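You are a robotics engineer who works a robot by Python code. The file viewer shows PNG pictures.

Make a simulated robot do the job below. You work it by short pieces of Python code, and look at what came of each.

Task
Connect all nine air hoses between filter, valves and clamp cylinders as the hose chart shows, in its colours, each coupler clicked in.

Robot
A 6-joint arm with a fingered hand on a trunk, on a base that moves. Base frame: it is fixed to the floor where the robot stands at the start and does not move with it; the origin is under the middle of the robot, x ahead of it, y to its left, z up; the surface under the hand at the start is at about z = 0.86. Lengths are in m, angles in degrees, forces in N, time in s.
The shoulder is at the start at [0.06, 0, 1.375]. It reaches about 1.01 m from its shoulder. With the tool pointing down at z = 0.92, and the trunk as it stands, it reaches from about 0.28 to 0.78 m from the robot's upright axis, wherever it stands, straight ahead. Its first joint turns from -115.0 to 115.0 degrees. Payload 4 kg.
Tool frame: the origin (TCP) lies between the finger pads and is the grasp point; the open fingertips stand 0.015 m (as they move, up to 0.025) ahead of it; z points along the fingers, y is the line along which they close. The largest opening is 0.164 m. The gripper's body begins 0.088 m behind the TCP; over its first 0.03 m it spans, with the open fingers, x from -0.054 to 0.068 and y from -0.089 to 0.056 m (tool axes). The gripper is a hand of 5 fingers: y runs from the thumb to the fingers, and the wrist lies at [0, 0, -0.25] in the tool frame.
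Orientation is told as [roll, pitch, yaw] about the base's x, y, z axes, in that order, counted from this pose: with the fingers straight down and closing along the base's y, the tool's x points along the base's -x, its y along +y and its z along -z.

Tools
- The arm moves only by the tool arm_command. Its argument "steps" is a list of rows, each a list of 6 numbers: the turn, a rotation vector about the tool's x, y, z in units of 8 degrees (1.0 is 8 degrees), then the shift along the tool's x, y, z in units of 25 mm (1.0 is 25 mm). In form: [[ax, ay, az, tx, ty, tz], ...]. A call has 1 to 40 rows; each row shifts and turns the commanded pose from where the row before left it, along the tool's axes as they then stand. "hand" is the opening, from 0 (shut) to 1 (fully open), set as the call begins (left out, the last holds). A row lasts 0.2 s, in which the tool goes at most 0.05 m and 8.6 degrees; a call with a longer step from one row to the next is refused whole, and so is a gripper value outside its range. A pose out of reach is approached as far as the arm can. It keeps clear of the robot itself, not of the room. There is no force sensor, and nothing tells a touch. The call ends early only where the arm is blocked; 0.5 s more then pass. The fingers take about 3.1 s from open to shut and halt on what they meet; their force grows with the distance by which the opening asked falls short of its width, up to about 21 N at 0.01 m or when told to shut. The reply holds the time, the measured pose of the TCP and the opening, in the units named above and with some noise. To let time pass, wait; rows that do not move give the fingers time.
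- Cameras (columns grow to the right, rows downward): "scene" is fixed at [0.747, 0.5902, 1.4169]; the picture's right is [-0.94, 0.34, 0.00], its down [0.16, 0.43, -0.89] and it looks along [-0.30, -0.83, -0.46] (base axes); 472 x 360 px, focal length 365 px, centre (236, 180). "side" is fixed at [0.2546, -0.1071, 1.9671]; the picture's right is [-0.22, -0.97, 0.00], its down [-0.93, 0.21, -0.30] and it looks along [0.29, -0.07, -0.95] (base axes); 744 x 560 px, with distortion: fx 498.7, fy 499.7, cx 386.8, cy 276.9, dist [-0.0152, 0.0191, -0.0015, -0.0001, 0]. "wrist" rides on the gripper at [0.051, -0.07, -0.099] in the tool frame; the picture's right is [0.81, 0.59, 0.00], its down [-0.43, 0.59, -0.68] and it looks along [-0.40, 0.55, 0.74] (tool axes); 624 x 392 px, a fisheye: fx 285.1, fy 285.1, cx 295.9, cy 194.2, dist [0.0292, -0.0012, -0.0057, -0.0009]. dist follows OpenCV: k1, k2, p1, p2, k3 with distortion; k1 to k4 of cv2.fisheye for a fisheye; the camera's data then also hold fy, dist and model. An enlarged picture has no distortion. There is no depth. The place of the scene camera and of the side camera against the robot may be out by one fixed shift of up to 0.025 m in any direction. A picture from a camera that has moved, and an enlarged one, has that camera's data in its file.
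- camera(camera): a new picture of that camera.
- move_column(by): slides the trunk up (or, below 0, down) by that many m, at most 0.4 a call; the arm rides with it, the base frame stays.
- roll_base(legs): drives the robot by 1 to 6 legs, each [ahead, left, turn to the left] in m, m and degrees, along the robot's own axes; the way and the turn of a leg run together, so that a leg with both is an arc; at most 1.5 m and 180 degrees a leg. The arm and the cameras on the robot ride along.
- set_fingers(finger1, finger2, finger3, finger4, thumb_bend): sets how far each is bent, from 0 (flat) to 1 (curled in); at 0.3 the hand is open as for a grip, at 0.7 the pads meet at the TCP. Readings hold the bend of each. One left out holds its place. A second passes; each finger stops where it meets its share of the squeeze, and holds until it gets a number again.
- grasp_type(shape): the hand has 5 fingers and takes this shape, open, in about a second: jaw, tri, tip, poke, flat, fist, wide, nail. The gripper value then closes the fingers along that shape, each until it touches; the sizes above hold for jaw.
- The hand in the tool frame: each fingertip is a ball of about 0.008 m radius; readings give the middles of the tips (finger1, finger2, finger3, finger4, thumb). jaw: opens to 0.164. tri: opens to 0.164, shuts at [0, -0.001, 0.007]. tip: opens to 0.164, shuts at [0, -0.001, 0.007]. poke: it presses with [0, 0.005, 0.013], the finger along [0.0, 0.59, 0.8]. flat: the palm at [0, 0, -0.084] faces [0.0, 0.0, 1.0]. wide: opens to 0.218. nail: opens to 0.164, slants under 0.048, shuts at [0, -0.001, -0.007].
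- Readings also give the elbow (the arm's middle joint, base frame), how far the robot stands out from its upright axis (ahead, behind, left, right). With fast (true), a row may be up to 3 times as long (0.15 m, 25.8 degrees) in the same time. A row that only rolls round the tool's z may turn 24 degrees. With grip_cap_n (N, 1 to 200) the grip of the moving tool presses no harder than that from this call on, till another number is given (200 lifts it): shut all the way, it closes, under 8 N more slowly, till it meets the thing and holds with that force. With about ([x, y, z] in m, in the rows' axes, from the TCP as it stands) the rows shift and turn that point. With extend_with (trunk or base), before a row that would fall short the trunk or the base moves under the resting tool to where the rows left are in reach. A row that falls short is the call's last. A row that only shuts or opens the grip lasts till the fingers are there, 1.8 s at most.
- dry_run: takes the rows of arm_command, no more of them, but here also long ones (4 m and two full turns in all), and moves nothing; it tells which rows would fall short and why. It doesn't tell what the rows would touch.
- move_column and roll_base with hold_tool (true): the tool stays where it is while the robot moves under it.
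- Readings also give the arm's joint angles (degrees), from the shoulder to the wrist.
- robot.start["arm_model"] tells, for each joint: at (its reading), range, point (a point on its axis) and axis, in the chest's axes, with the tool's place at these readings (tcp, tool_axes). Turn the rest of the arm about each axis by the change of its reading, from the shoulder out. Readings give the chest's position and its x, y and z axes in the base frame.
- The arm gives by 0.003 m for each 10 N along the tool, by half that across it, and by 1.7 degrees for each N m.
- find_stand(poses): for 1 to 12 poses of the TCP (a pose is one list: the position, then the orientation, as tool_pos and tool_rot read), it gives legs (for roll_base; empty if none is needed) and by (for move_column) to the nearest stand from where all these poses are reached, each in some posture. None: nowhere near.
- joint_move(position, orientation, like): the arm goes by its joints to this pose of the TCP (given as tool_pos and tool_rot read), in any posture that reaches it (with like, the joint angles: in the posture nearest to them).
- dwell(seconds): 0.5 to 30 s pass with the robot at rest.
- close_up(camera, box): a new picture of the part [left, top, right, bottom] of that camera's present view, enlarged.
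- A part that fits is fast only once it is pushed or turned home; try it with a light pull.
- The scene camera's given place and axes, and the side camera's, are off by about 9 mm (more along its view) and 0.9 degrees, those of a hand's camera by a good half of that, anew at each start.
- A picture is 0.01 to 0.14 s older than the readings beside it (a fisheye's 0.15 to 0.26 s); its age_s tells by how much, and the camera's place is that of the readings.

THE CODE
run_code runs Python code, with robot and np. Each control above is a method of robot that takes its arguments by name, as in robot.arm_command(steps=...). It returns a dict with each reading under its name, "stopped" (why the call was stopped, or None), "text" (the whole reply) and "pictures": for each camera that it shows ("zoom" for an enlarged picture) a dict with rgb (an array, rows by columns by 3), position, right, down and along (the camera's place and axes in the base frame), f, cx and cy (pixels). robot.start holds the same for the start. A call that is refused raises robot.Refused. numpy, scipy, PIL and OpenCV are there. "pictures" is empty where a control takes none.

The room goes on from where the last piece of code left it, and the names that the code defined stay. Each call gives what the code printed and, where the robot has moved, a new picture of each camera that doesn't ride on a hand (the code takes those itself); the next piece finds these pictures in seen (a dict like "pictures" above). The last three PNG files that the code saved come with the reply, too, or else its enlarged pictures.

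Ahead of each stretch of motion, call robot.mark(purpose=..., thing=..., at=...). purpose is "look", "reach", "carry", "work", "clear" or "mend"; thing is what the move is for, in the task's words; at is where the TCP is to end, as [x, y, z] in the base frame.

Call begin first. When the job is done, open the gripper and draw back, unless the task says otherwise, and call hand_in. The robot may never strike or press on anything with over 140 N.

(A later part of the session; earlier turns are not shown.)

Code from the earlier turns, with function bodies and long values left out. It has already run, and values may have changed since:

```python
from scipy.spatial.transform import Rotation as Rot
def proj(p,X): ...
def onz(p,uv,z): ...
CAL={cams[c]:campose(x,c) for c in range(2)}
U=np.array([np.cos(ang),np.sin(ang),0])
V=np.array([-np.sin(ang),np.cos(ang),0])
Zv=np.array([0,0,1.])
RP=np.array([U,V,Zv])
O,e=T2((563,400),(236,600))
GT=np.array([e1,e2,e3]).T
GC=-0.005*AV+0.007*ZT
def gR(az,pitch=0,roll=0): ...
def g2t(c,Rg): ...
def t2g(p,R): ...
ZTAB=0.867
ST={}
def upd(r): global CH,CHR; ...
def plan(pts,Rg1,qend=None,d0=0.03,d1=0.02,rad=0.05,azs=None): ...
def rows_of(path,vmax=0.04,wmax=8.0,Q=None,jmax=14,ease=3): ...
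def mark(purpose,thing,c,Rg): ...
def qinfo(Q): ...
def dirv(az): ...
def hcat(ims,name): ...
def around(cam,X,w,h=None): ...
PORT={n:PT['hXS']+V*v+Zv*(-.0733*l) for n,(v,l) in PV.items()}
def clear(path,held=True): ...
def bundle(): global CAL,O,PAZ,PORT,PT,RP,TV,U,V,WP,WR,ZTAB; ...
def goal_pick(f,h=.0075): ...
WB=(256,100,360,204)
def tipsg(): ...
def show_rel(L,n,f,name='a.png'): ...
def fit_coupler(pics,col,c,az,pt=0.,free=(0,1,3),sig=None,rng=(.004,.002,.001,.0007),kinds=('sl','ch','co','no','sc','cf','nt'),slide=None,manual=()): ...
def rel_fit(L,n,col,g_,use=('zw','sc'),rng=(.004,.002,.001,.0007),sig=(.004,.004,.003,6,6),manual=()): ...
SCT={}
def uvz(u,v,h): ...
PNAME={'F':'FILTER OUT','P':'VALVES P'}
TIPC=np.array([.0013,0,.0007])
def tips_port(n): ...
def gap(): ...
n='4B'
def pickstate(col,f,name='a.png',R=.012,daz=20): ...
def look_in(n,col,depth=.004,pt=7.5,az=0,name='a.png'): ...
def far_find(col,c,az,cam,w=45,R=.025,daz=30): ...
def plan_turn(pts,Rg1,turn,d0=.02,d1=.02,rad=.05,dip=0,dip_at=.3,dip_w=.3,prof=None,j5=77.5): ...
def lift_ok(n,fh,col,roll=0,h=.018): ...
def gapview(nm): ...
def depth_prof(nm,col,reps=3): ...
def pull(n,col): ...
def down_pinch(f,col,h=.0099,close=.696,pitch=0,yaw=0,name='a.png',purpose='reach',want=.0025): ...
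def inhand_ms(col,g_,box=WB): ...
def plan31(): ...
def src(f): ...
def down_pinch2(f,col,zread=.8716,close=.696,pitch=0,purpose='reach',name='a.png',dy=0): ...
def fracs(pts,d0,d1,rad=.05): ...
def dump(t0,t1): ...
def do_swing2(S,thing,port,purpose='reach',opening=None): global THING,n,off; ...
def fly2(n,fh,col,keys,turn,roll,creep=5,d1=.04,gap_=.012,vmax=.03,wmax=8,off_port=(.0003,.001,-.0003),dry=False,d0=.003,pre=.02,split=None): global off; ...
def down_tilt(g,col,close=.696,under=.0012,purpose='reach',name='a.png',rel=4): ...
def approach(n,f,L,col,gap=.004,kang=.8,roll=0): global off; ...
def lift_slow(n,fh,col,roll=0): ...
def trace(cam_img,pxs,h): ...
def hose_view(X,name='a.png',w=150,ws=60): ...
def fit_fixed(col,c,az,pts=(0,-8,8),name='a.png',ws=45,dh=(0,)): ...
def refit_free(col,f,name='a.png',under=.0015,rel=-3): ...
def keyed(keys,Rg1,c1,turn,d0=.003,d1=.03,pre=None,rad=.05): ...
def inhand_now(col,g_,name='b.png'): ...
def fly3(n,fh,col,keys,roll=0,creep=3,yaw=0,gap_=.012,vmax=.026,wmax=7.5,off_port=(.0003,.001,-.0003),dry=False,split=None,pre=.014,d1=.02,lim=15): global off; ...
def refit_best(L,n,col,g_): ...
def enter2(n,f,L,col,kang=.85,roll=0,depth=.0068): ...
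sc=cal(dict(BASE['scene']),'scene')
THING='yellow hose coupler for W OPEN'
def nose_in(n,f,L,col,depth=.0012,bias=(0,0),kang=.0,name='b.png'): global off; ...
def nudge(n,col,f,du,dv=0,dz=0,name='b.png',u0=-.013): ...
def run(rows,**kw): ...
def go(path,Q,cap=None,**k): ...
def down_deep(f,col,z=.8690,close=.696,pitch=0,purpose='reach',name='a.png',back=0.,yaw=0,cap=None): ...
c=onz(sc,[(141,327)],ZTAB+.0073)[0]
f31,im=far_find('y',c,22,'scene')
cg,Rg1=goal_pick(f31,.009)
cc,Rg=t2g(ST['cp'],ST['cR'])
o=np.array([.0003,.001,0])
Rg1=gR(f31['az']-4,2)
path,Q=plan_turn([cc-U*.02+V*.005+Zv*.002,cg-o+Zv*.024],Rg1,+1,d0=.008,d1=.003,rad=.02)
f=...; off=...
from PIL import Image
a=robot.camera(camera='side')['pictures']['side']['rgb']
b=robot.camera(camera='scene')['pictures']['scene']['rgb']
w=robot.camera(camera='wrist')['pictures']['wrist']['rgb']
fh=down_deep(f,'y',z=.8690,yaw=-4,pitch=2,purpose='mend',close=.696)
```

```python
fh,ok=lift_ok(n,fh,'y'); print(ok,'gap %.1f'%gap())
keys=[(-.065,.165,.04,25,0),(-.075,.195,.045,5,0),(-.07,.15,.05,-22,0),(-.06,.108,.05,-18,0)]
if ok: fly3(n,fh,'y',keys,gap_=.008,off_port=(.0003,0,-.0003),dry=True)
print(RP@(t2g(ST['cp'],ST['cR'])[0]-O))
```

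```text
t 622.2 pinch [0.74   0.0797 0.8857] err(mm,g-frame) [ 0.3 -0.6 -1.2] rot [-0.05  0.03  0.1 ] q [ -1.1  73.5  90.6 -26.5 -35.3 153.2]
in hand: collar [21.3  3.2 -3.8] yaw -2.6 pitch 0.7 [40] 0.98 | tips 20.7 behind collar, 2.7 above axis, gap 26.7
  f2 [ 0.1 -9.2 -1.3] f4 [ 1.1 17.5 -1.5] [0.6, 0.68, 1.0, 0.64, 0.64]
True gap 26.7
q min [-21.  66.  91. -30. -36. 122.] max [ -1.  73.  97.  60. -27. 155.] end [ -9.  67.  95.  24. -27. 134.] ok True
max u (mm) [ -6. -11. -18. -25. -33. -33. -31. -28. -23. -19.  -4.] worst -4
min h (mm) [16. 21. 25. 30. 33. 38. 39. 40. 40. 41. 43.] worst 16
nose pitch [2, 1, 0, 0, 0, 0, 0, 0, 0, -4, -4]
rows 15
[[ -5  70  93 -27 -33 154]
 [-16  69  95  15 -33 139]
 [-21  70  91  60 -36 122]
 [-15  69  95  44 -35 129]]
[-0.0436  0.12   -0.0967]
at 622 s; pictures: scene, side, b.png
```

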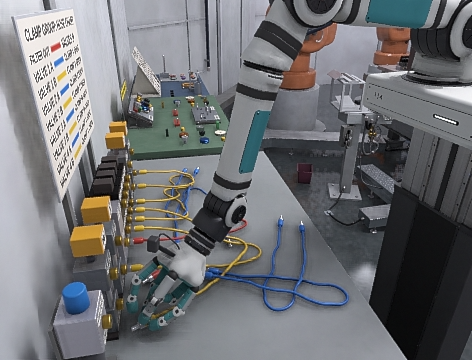

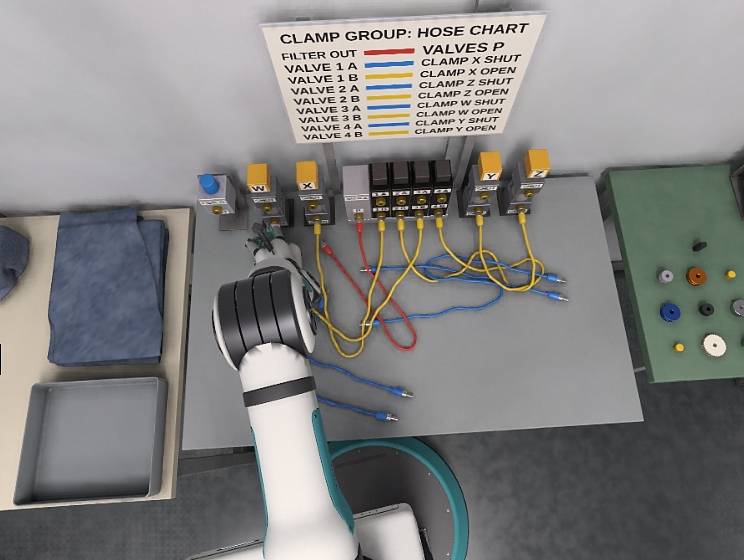

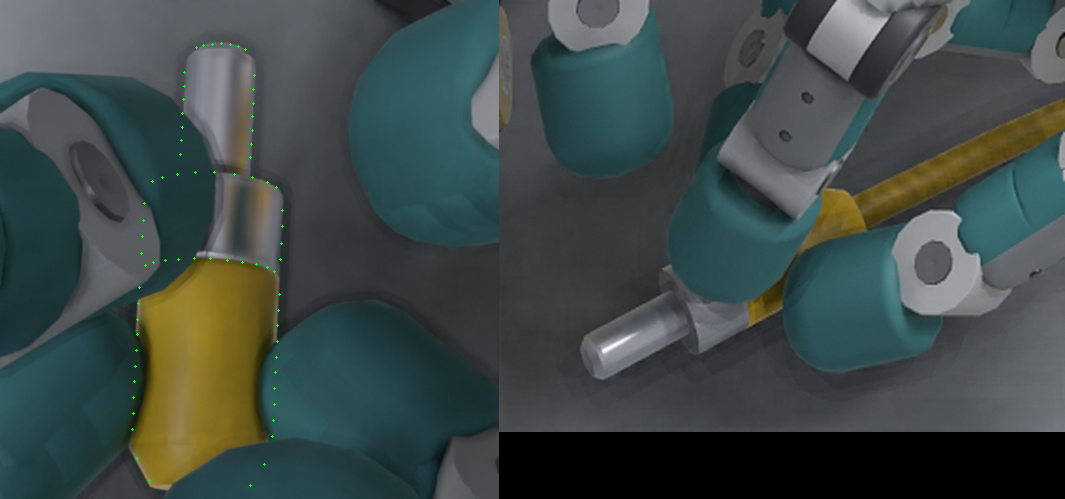

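```python
SCT['WO']=RP.T@np.array([.0002,0,.0002])
f,L=fly3(n,fh,'y',keys,gap_=.008,off_port=(.0003,0,-.0003),vmax=.02,wmax=6)
SCT['WO']=RP.T@np.array([.0002,0,.0002])
```

```text
q min [-21.  66.  91. -30. -36. 122.] max [ -1.  73.  97.  60. -27. 155.] end [ -9.  67.  95.  24. -27. 134.] ok True
t 626.2 pinch [0.736  0.0562 0.9123] err(mm,g-frame) [ 1.1  0.  -1. ] rot [ 0.11  0.02 -0.24] q [ -8.7  67.1  94.4  24.4 -26.9 133.7]
  f2 [-0.7 -9.  -0.6] f4 [ 1.1 17.5 -1.5] [0.6, 0.69, 1.0, 0.64, 0.64]
gap 26.5
scene tie [0.2 0.  0.1] 21 0.08
cam shift [-0.5 -0.3 -0.2] slide -1.0 | tip u,v,z [-8.3  2.4  6.5] yaw 3.3 pitch 11.1 sd [0.05 0.05 0.12 0.23 0.39 0.78] [39, 20] 0.97 | in hand [21.6  5.   0.9] 0.8 14.8
at 626 s; pictures: scene, side, a.png
```

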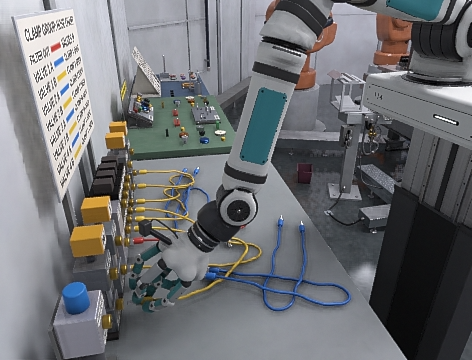

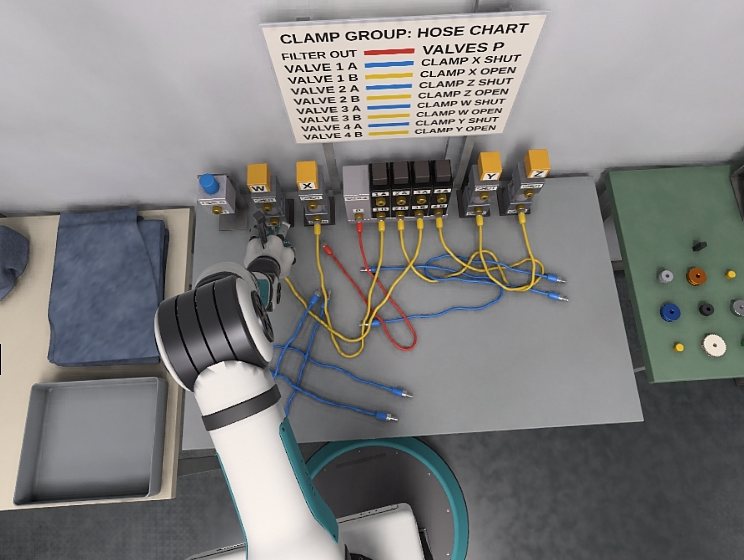

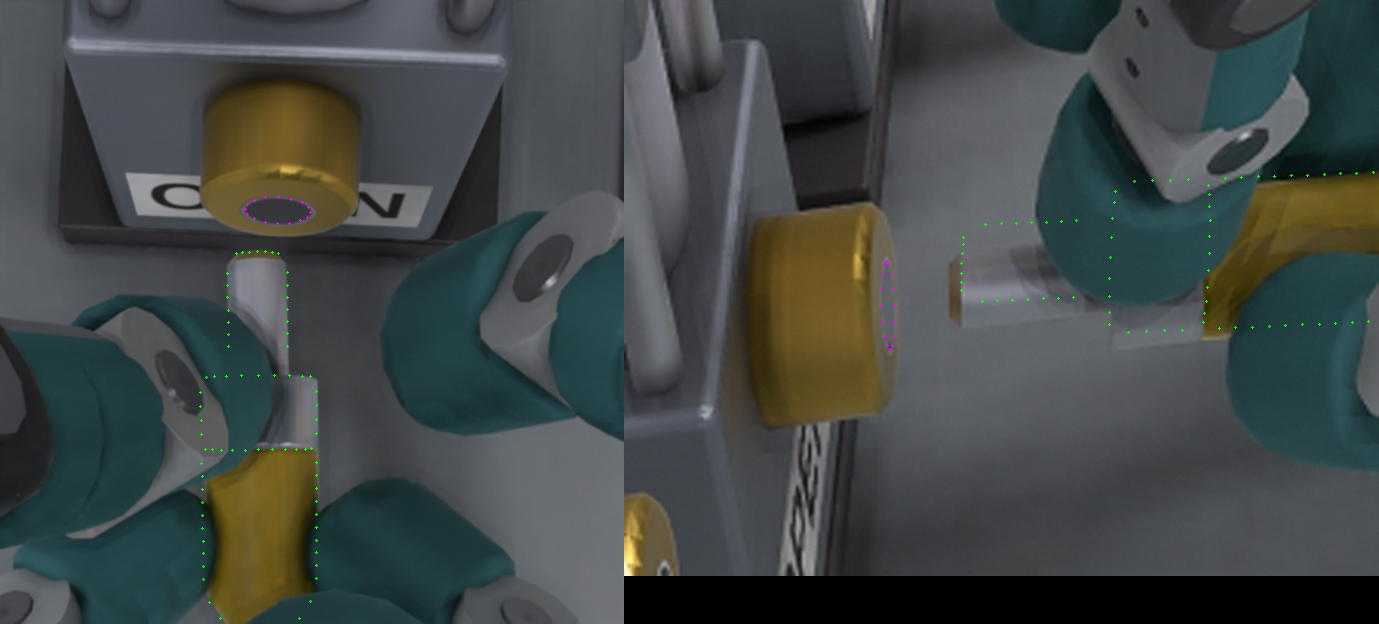

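```python
g_=dict(fh); g_['az']=0.8; g_['pt']=4; g_['c']=np.array([.0216,.005,-.003])
f=refit_best(L,n,'y',g_)
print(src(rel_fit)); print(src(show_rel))
```

```text
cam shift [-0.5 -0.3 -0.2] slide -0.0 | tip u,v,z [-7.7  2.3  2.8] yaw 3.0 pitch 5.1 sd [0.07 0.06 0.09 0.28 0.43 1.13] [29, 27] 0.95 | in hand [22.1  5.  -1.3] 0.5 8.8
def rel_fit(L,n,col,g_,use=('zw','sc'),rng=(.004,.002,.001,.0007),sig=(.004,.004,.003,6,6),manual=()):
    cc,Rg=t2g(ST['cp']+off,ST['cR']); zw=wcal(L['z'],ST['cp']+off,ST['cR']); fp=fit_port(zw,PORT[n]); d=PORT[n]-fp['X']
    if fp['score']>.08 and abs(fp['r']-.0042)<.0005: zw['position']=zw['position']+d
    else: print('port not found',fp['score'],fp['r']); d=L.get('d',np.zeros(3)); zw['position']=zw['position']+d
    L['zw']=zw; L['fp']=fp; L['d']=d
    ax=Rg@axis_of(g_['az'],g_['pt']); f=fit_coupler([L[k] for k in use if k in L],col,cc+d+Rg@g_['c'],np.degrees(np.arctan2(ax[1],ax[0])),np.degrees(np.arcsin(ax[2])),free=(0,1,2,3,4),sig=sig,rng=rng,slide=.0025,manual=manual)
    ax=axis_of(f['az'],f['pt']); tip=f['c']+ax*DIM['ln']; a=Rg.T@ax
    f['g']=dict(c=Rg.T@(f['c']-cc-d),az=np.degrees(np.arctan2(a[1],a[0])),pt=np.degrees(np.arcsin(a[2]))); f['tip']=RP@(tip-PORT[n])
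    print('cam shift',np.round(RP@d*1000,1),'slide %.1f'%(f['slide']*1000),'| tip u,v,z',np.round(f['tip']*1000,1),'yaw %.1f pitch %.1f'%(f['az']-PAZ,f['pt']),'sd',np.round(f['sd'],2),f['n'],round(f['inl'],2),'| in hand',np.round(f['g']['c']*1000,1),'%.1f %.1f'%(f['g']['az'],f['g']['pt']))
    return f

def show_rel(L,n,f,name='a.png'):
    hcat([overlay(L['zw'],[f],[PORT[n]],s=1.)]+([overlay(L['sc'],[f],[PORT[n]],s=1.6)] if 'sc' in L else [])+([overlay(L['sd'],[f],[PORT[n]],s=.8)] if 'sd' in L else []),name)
at 626 s; pictures: a.png
```

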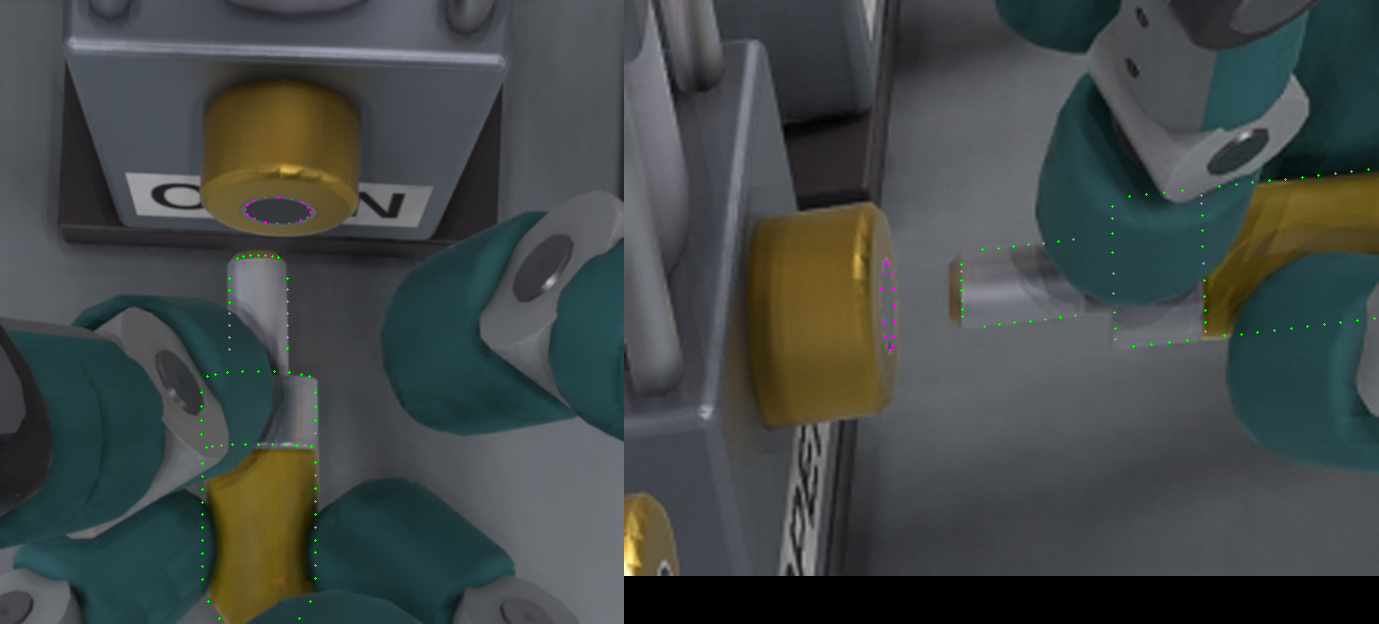

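```python
f,L=approach(n,f,L,'y',gap=.004,kang=.6)
SCT['WO']=RP.T@np.array([.0002,0,.0002])
print('gap %.1f'%gap())
```

```text
t 626.9 pinch [0.7394 0.0546 0.9116] err(mm,g-frame) [ 1.1  0.2 -0.8] rot [ 0.08 -0.22 -0.01] q [ -8.6  66.9  92.3  30.9 -22.4 128.6]
  f2 [-0.7 -9.  -0.6] f4 [ 1.1 17.5 -1.5] [0.6, 0.69, 1.0, 0.64, 0.64]
scene tie [0.2 0.  0.2] 22 0.06
cam shift [-0.3  0.2 -0.1] slide 0.6 | tip u,v,z [-4.7 -0.3  5.3] yaw -0.2 pitch 8.7 sd [0.06 0.12 0.17 0.54 0.65 0.73] [29, 10] 0.93 | in hand [21.5  4.8  2.4] -0.9 15.4
gap 26.5
at 627 s; pictures: scene, side, a.png
```

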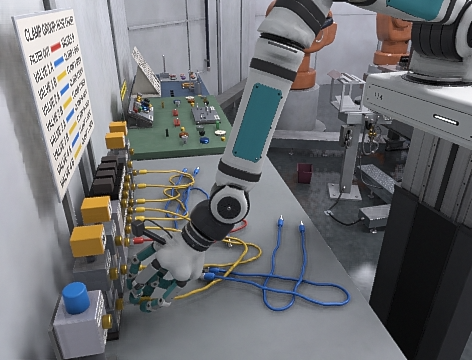

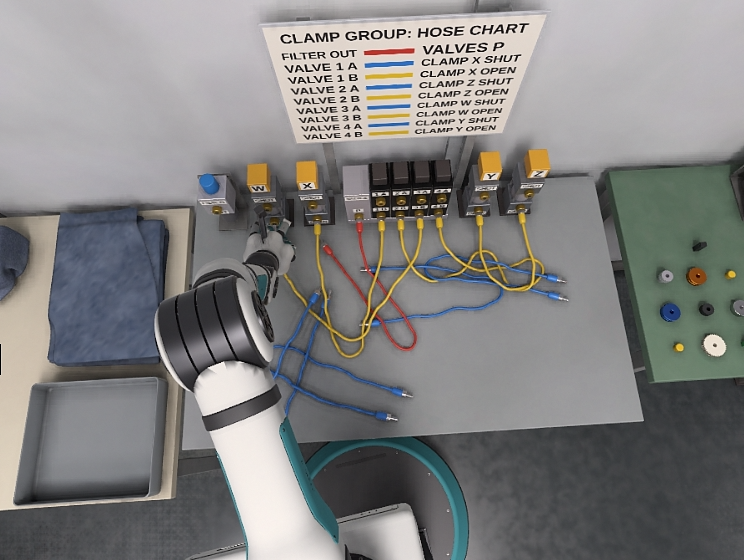

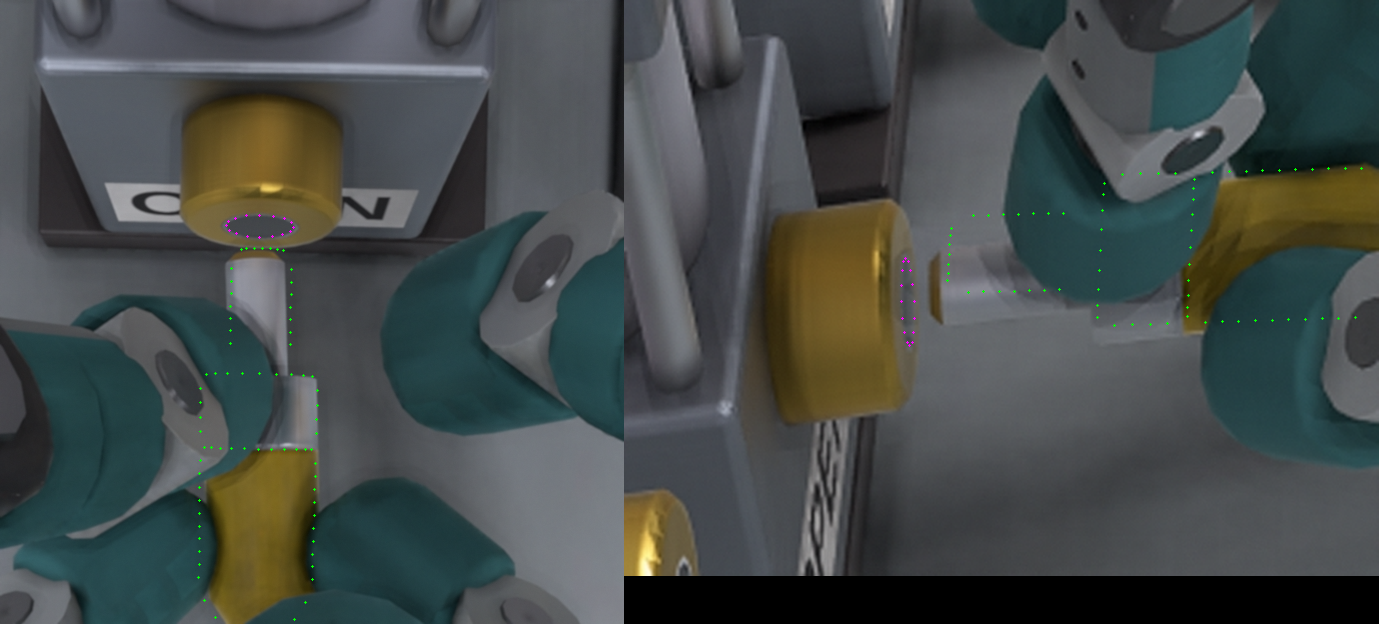

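```python
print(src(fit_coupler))
def refit2(L,n,col,g_,dps=(0,-3,3),dzs=(0,-.0012,.0012,-.0024),name='a.png'):
    import io,contextlib; best=None
    for dp in dps:
      for dz in dzs:
        g2=dict(g_); g2['pt']=g_['pt']+dp; g2['c']=g_['c']+np.array([0,0,dz+dp*.00035]); buf=io.StringIO()
        try:
            with contextlib.redirect_stdout(buf): f=rel_fit(L,n,col,g2,rng=(.0015,.001,.0007),sig=(.003,.002,.002,3,3))
        except Exception: continue
        s=(f['n'][0]+2.5*f['n'][1])*f['inl']
        if best is None or s>best[0]: best=(s,f,buf.getvalue())
    print(best[2],end=''); show_rel(L,n,best[1],name); return best[1]
f=refit2(L,n,'y',dict(c=np.array([.0221,.005,-.0013]),az=.5,pt=8.8))
```

```text
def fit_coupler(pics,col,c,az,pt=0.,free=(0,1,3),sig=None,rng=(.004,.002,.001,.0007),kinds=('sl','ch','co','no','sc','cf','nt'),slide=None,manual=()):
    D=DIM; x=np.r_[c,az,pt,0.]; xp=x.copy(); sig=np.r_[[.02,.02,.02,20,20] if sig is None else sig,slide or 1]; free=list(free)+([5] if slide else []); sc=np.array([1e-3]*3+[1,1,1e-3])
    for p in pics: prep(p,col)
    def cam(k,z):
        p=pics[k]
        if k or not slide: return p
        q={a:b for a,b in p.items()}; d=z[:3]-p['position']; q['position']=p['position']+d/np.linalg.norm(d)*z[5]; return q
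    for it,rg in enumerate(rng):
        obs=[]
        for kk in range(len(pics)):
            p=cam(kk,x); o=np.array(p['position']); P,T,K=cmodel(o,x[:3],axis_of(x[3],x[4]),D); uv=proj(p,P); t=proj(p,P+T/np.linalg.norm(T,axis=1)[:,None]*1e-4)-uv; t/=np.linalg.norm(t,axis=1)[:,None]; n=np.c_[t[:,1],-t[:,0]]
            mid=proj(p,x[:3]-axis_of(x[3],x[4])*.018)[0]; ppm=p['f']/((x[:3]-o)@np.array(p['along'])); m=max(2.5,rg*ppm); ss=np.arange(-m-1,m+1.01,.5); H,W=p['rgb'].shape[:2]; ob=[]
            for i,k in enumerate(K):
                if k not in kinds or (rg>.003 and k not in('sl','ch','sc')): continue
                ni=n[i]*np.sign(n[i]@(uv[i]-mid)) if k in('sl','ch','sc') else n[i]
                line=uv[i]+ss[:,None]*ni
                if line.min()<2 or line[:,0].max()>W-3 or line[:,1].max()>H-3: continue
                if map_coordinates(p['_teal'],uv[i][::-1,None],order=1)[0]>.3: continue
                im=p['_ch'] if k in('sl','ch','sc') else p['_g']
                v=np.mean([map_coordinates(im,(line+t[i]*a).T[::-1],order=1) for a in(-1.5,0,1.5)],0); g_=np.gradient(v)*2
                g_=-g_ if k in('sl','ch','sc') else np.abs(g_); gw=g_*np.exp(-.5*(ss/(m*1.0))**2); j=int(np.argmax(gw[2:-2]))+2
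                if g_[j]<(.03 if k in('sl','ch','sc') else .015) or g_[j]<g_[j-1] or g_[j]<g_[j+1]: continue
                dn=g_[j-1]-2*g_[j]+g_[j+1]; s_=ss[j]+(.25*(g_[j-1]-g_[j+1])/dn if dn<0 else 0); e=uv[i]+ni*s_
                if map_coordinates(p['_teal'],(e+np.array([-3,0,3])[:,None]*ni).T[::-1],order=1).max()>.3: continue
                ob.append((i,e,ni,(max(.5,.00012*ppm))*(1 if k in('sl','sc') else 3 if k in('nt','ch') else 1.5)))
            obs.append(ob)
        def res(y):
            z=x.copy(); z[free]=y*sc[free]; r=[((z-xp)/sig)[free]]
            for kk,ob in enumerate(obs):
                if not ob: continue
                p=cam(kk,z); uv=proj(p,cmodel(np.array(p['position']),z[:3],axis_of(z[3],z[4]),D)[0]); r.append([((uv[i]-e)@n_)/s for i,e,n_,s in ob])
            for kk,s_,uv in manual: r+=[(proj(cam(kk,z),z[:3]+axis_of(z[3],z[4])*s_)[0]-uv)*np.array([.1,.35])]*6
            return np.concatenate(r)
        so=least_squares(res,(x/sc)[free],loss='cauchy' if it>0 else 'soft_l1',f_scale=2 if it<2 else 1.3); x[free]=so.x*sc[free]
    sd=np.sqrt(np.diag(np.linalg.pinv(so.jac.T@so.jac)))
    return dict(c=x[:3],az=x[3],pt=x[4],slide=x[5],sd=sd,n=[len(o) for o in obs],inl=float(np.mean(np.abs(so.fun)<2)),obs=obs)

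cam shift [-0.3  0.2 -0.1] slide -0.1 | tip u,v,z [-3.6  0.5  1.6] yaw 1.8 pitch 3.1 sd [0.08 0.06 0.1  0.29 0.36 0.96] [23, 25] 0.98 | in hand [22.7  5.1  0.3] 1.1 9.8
at 627 s; pictures: a.png
```

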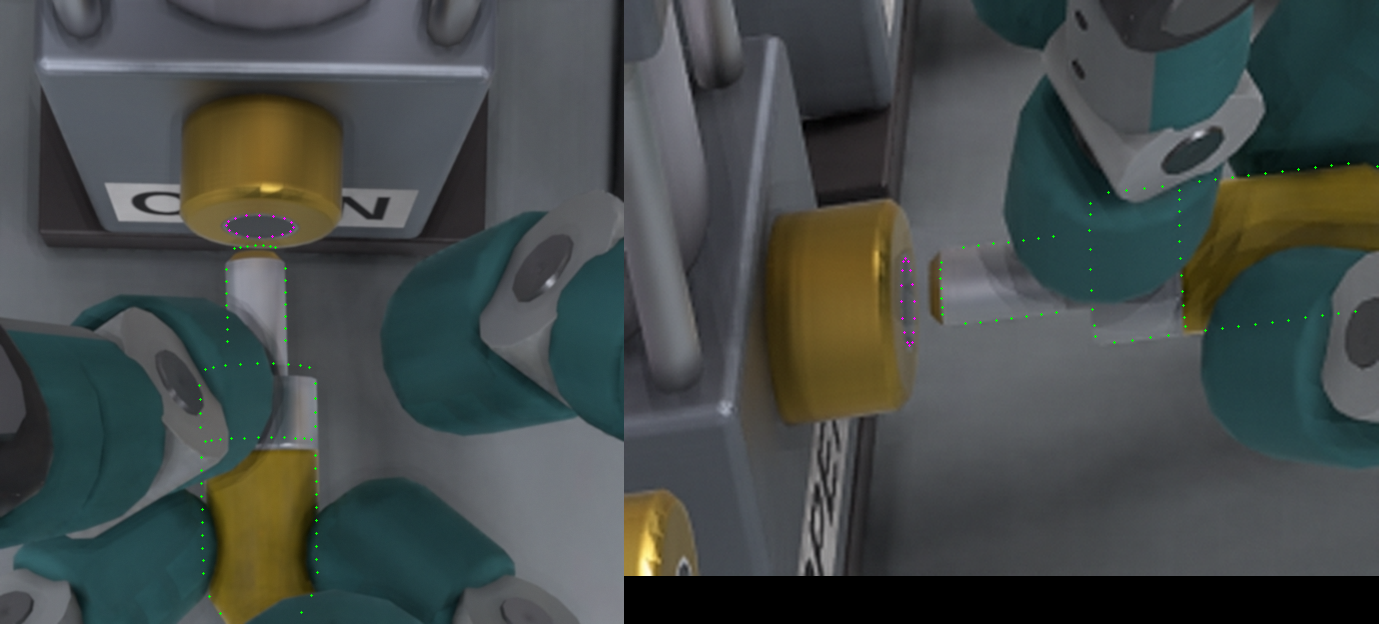

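```python
robot.mark(purpose='work',thing=THING+', into '+PNAME[n],at=[float(v) for v in ST['cp']+U*.018])
off=off+L['d']; L['d']=np.zeros(3)
g=nudge(n,'y',f,.0036,dv=-.0003,dz=-.0014,u0=-.015)
print(RP@(g['c']-PORT[n])*1000,g['pt'])
```

```text
t 627.7 pinch [0.7428 0.0549 0.9105] err(mm,g-frame) [ 0.7  1.3 -0.5] rot [-0.04 -0.19 -0.16] q [ -8.6  67.3  91.6  31.3 -22.1 128.1]
  f2 [-0.7 -9.  -0.6] f4 [ 1.1 17.5 -1.5] [0.6, 0.69, 1.0, 0.64, 0.64]
gap 26.5
collar u -15.4 [13]
[-15.3719  -0.2014  -0.809 ] 2.5057970425121434
at 628 s; pictures: scene, side, b.png
```

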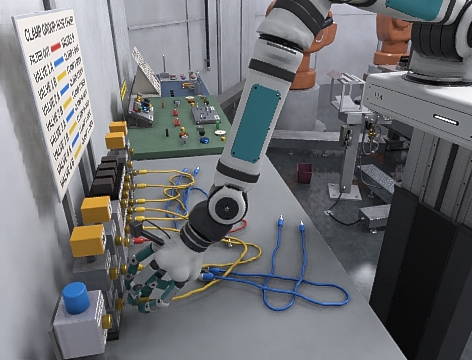

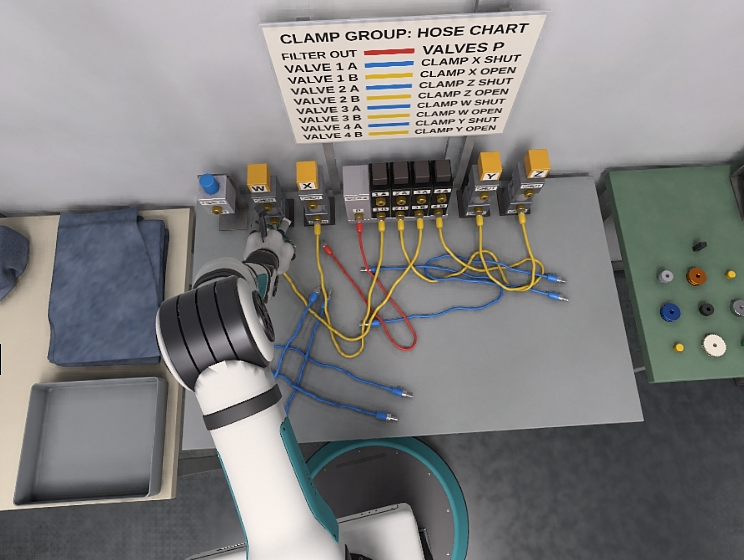

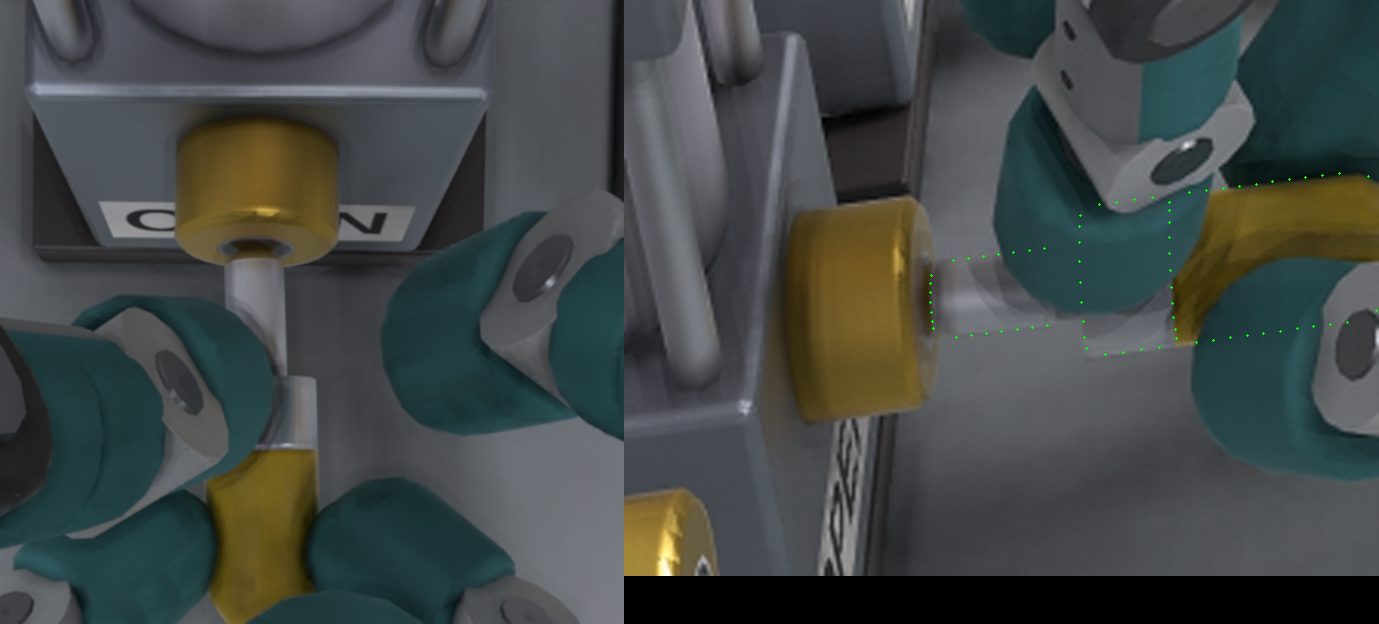

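```python
g=nudge(n,'y',f,.005,u0=-.0115)
print(RP@(g['c']-PORT[n])*1000,g['pt']); tips_port(n)
```

```text
t 628.7 pinch [0.7464 0.053  0.9108] err(mm,g-frame) [-0.3  0.1 -0.4] rot [-0.05  0.02 -0.04] q [ -8.3  67.7  90.6  31.8 -21.3 127.3]
  f2 [-0.3 -8.3 -1. ] f4 [ 0. 17. -3.] [0.6, 0.69, 1.0, 0.64, 0.64]
gap 25.4
collar u -12.4 [13]
[-12.4344   0.0024  -1.0172] 3.984523974699575
   tips mid (reading) [-32.8  -1.1   0.2] f2 [-32.7 -13.8   1.1] f4 [-32.8  11.5  -0.8]
at 629 s; pictures: scene, side, b.png
```

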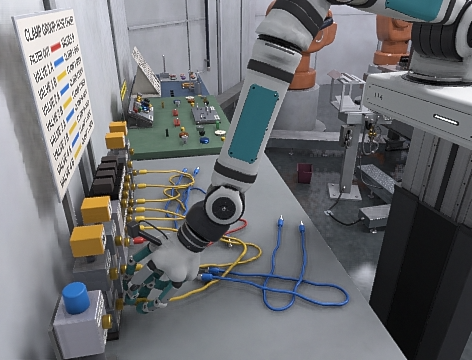

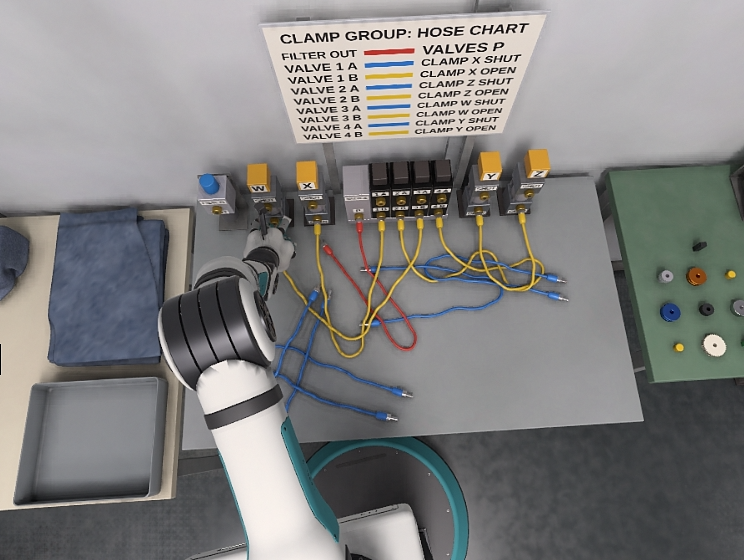

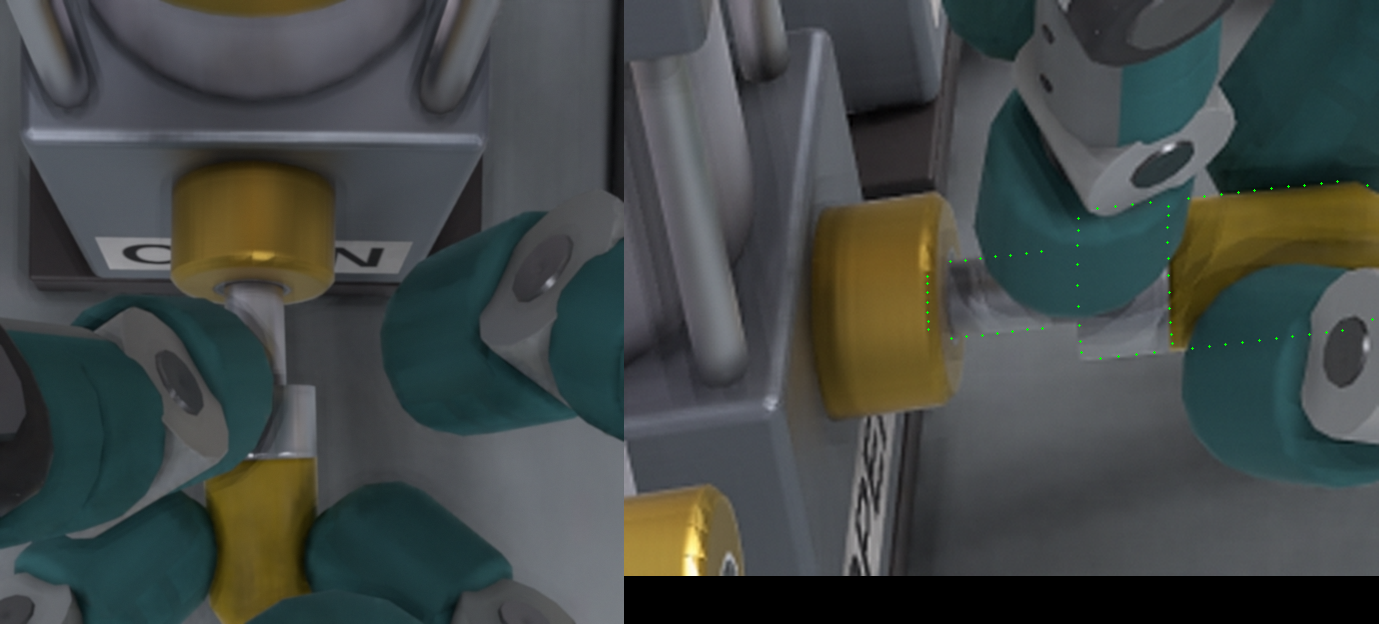

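```python
def bend_for(y): return float(np.interp(abs(y),[.0095,.017,.023,.030],[.70,.65,.62,.585]))
def regrip(n,col,v=-.0015,z=-.0085,u=-.0535,pitch=10,roll=0,yaw=0,wide=.019,dry=False,look=True):
    t=(ST['tips']-GC)@GT; mid=(t[1,1]+t[3,1])/2
    b2=bend_for(max(wide-mid*.3,.016)) if mid>0 else bend_for(wide-mid); b4=bend_for(wide+mid) if mid>0 else bend_for(max(wide+mid*.3,.016))
    Rg1=gR(PAZ,0,roll)@gR(yaw,pitch); cg=PORT[n]+RP.T@np.array([u,v,z])-Rg1@TIPC-off; cc,Rg=t2g(ST['cp'],ST['cR'])
    path,Q=plan([cc*.5+cg*.5+Zv*.001,cg],Rg1,d0=.001,d1=.001,rad=.01); qinfo(Q); rows=rows_of(path,Q=Q,vmax=.009,wmax=6.5,ease=1); print('open',round(b2,3),round(b4,3),'rows',len(rows),'move',np.round(RP@(cg-cc)*1000,1))
    if dry: return
    robot.mark(purpose='work',thing=THING+', into '+PNAME[n],at=[float(x) for x in g2t(cg,Rg1)[0]])
    r1=robot.set_fingers(finger2=b2,finger4=b4); r2=robot.arm_command(steps=rows); r3=robot.set_fingers(finger2=.70,finger4=.70)
    for w in rows: ST['cp']=ST['cp']+ST['cR']@np.array(w[3:])*.025; ST['cR']=ST['cR']@Rot.from_rotvec(np.radians(np.array(w[:3])*8)).as_matrix()
    upd(r3); print('clock',r1['clock'],r2['clock'],r3['clock'],r2['stopped']); tipsg(); tips_port(n); print('gap %.1f'%gap())
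    if look: return look_in(n,col,name='a.png')
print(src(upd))
regrip(n,'y',dry=True)
```

```text
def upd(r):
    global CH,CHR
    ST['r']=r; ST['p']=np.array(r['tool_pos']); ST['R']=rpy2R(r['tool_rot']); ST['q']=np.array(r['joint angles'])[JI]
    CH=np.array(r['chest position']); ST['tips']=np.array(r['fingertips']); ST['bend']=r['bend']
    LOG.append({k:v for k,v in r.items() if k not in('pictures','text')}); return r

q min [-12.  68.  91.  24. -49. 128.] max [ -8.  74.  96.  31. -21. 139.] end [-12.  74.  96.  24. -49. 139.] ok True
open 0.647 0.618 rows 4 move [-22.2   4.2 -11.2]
at 629 s; pictures: none, as the robot has not moved
```

```python
f,L=regrip(n,'y')
```

```text
q min [-12.  68.  91.  24. -49. 128.] max [ -8.  74.  96.  31. -21. 139.] end [-12.  74.  96.  24. -49. 139.] ok True
open 0.647 0.618 rows 4 move [-22.2   4.2 -11.2]
clock 630.0 631.2 632.5 None
  f2 [ 2.2 -7.4  2.2] f4 [1.  9.8 0.7] [0.6, 0.7, 1.0, 0.68, 0.64]
   tips mid (reading) [-50.6   0.9  -6.4] f2 [-50.1  -7.8  -5.6] f4 [-51.1   9.5  -7.3]
gap 17.4
cam shift [ 1.  -0.   0.8] collar [-12.2   2.2  -0.6] rear [-44.2   7.2  -1.6] yaw -8.9 pitch 1.8 [9, 0] 0.87 miss 0.3
at 632 s; pictures: scene, side, a.png
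```

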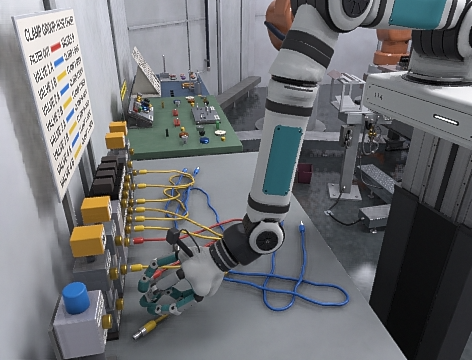

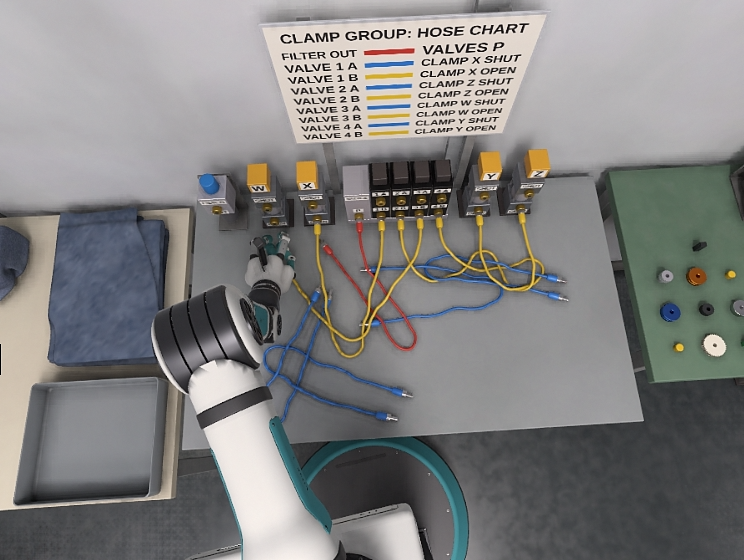

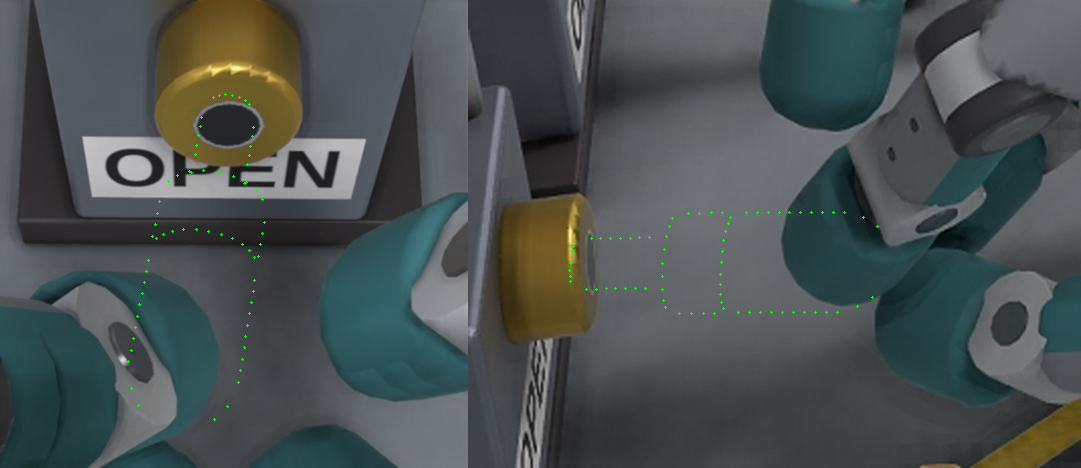

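```python
ims=[]
for nm in ['P','1B','2B','4B']:
    X=PORT[nm]-U*.065-Zv*.005; d=np.linalg.norm(X-CAL['scene'][0]); sc=around('scene',X,365*.15/d); im=Image.fromarray(sc['rgb'])
    from PIL import ImageDraw
    D=ImageDraw.Draw(im)
    for u in np.arange(0,.131,.01):
        p=proj(sc,PORT[nm]+SCT.get(nm,np.zeros(3))*-1-U*u)[0]; D.ellipse([p[0]-1.2,p[1]-1.2,p[0]+1.2,p[1]+1.2],fill=(0,255,0))
    ims.append(im.resize((im.width*3//2,im.height*3//2),Image.BICUBIC))
W_,H_=ims[0].size; out=Image.new('RGB',(W_*2,H_*2))
for i,im in enumerate(ims): out.paste(im,((i%2)*W_,(i//2)*H_))
out.save('a.png')
z=around('scene',uvz(-.06,.11,.007),70); Image.fromarray(z['rgb']).resize((944,720),Image.BICUBIC).save('b.png')
```

```text
at 632 s; pictures: a.png, b.png
```

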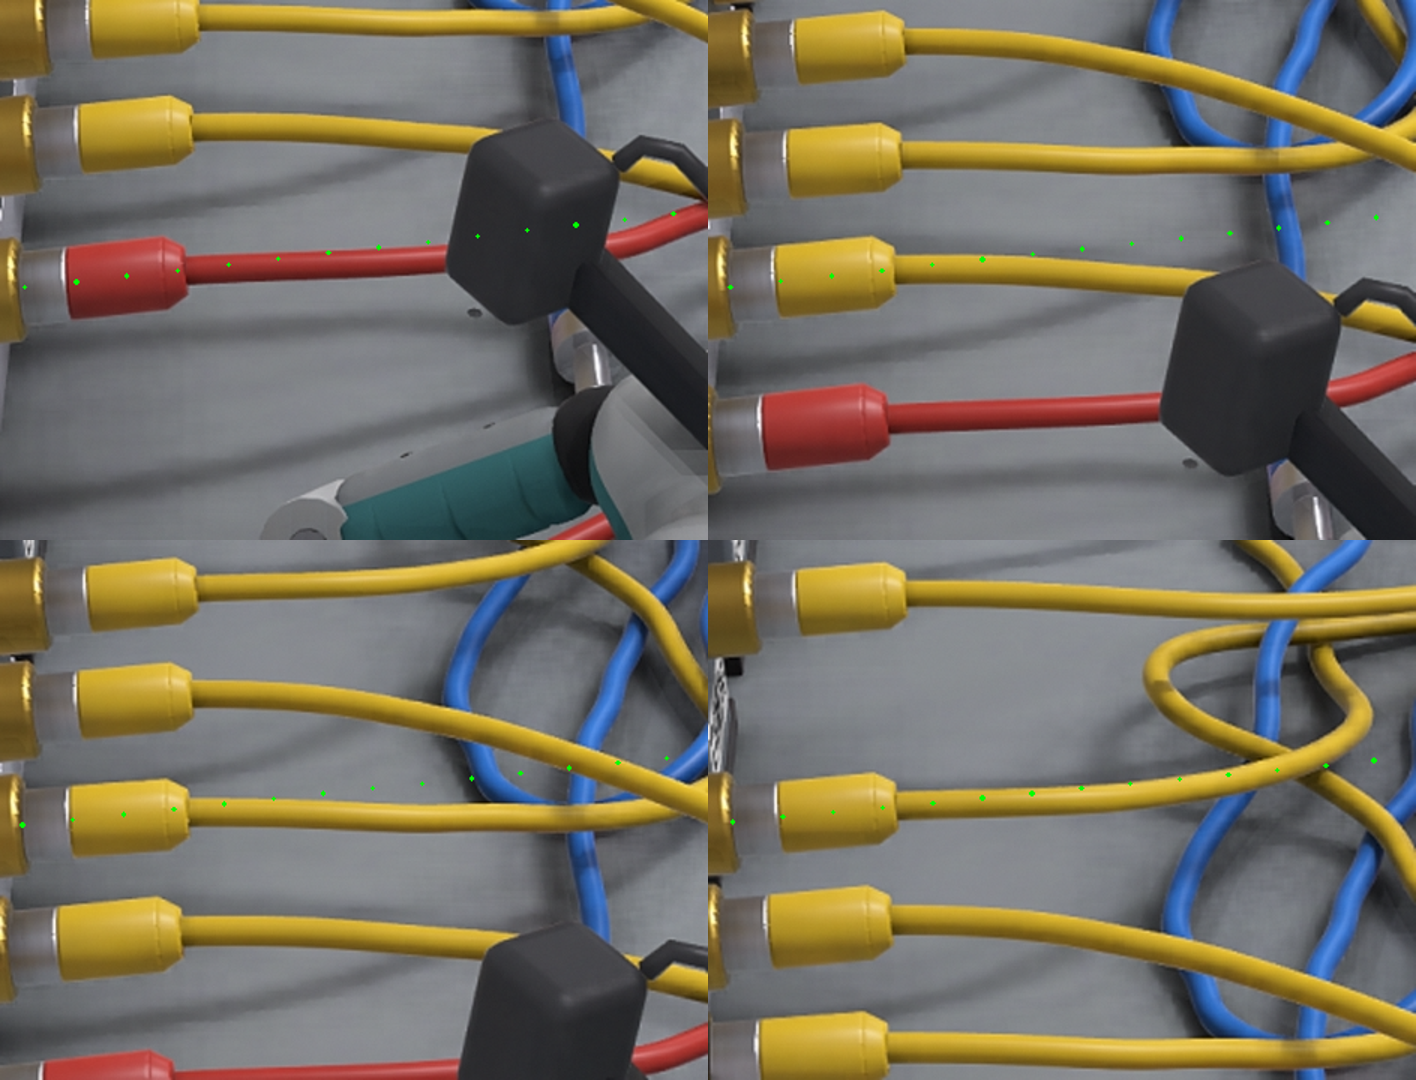

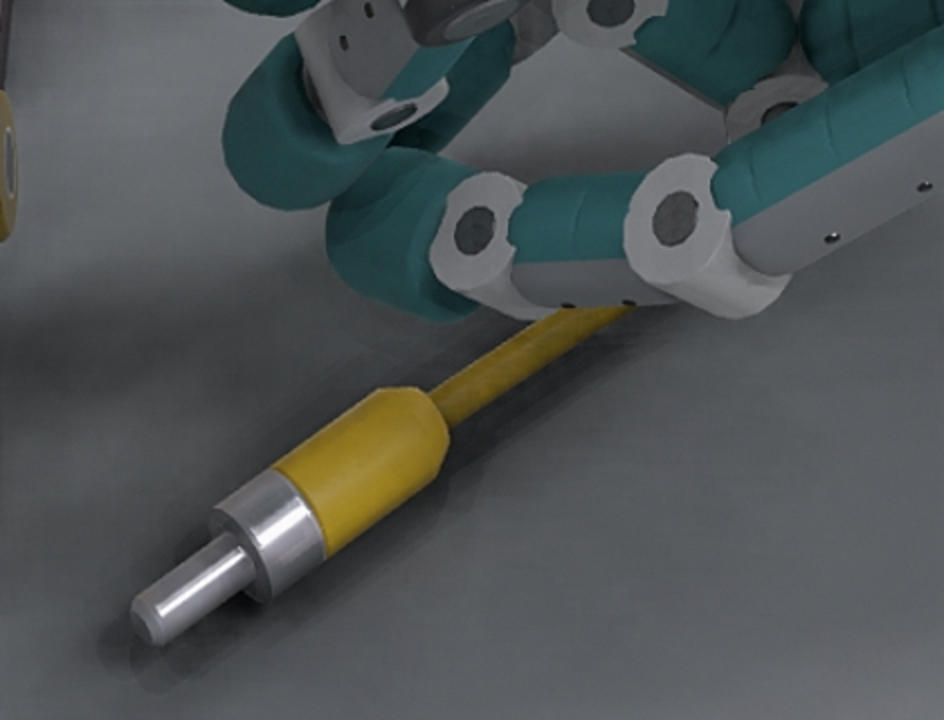

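```python
f,im=far_find('y',uvz(-.035,.133,.0073),22,'scene'); hcat([im],'a.png')
def goal_neck(f,h,bk=.042): return np.r_[f['c'][:2],ZTAB+h]-dirv(f['az'])*bk,gR(f['az'])
cg,Rg1=goal_neck(f,.03); cc,Rg=t2g(ST['cp'],ST['cR']); print(RP@(cg-O),RP@(cc-O),off)
print(WB, ZTAB)
```

```text
y collar uv [-0.028   0.1387] az 26.9 [54] 0.95
[-0.0618  0.1138 -0.0925] [-0.0542  0.0985 -0.0836] [-0.0005 -0.     -0.0006]
(256, 100, 360, 204) 0.8610233024040314
at 632 s; pictures: a.png
```

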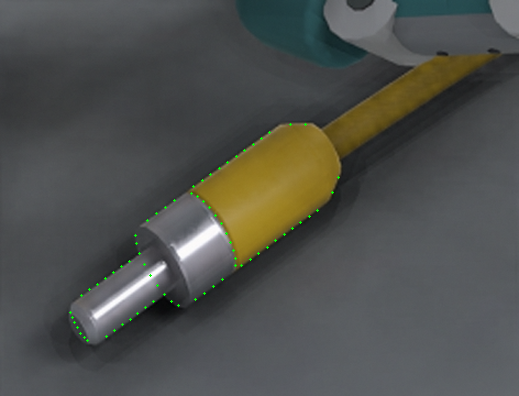

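```python
off=np.array([.0003,.001,0.])
cg,Rg1=goal_neck(f,.024); mark('mend',THING,cg,Rg1)
upd(robot.set_fingers(finger2=.665,finger4=.665))
path,Q=plan([cg-off],Rg1,d0=0,d1=.002); qinfo(Q); go(path,Q,vmax=.012,wmax=8,ease=2); tipsg()
f=pickstate('y',f)
```

```text
q min [-12.  72.  93. -38. -49. 139.] max [  1.  74.  97.  24. -35. 156.] end [  1.  73.  93. -37. -35. 156.] ok True
t 634.9 pinch [0.7212 0.0751 0.8836] err(mm,g-frame) [ 0.4 -1.2 -1.4] rot [-0.23  0.03  0.  ] q [  1.1  72.4  92.4 -36.7 -35.2 155.6]
  f2 [ -1.7 -16.3   0.2] f4 [ 0.  15.4 -1. ] [0.6, 0.66, 1.0, 0.66, 0.64]
y collar uv [-0.0307  0.1401] az 28.9 [52] 1.0
pinch goal in hand frame [ 19.6   1.9 -16. ] daz 2.0 | hand higher than thought: camera 0.0 reading -1.4
at 635 s; pictures: scene, side, a.png
```

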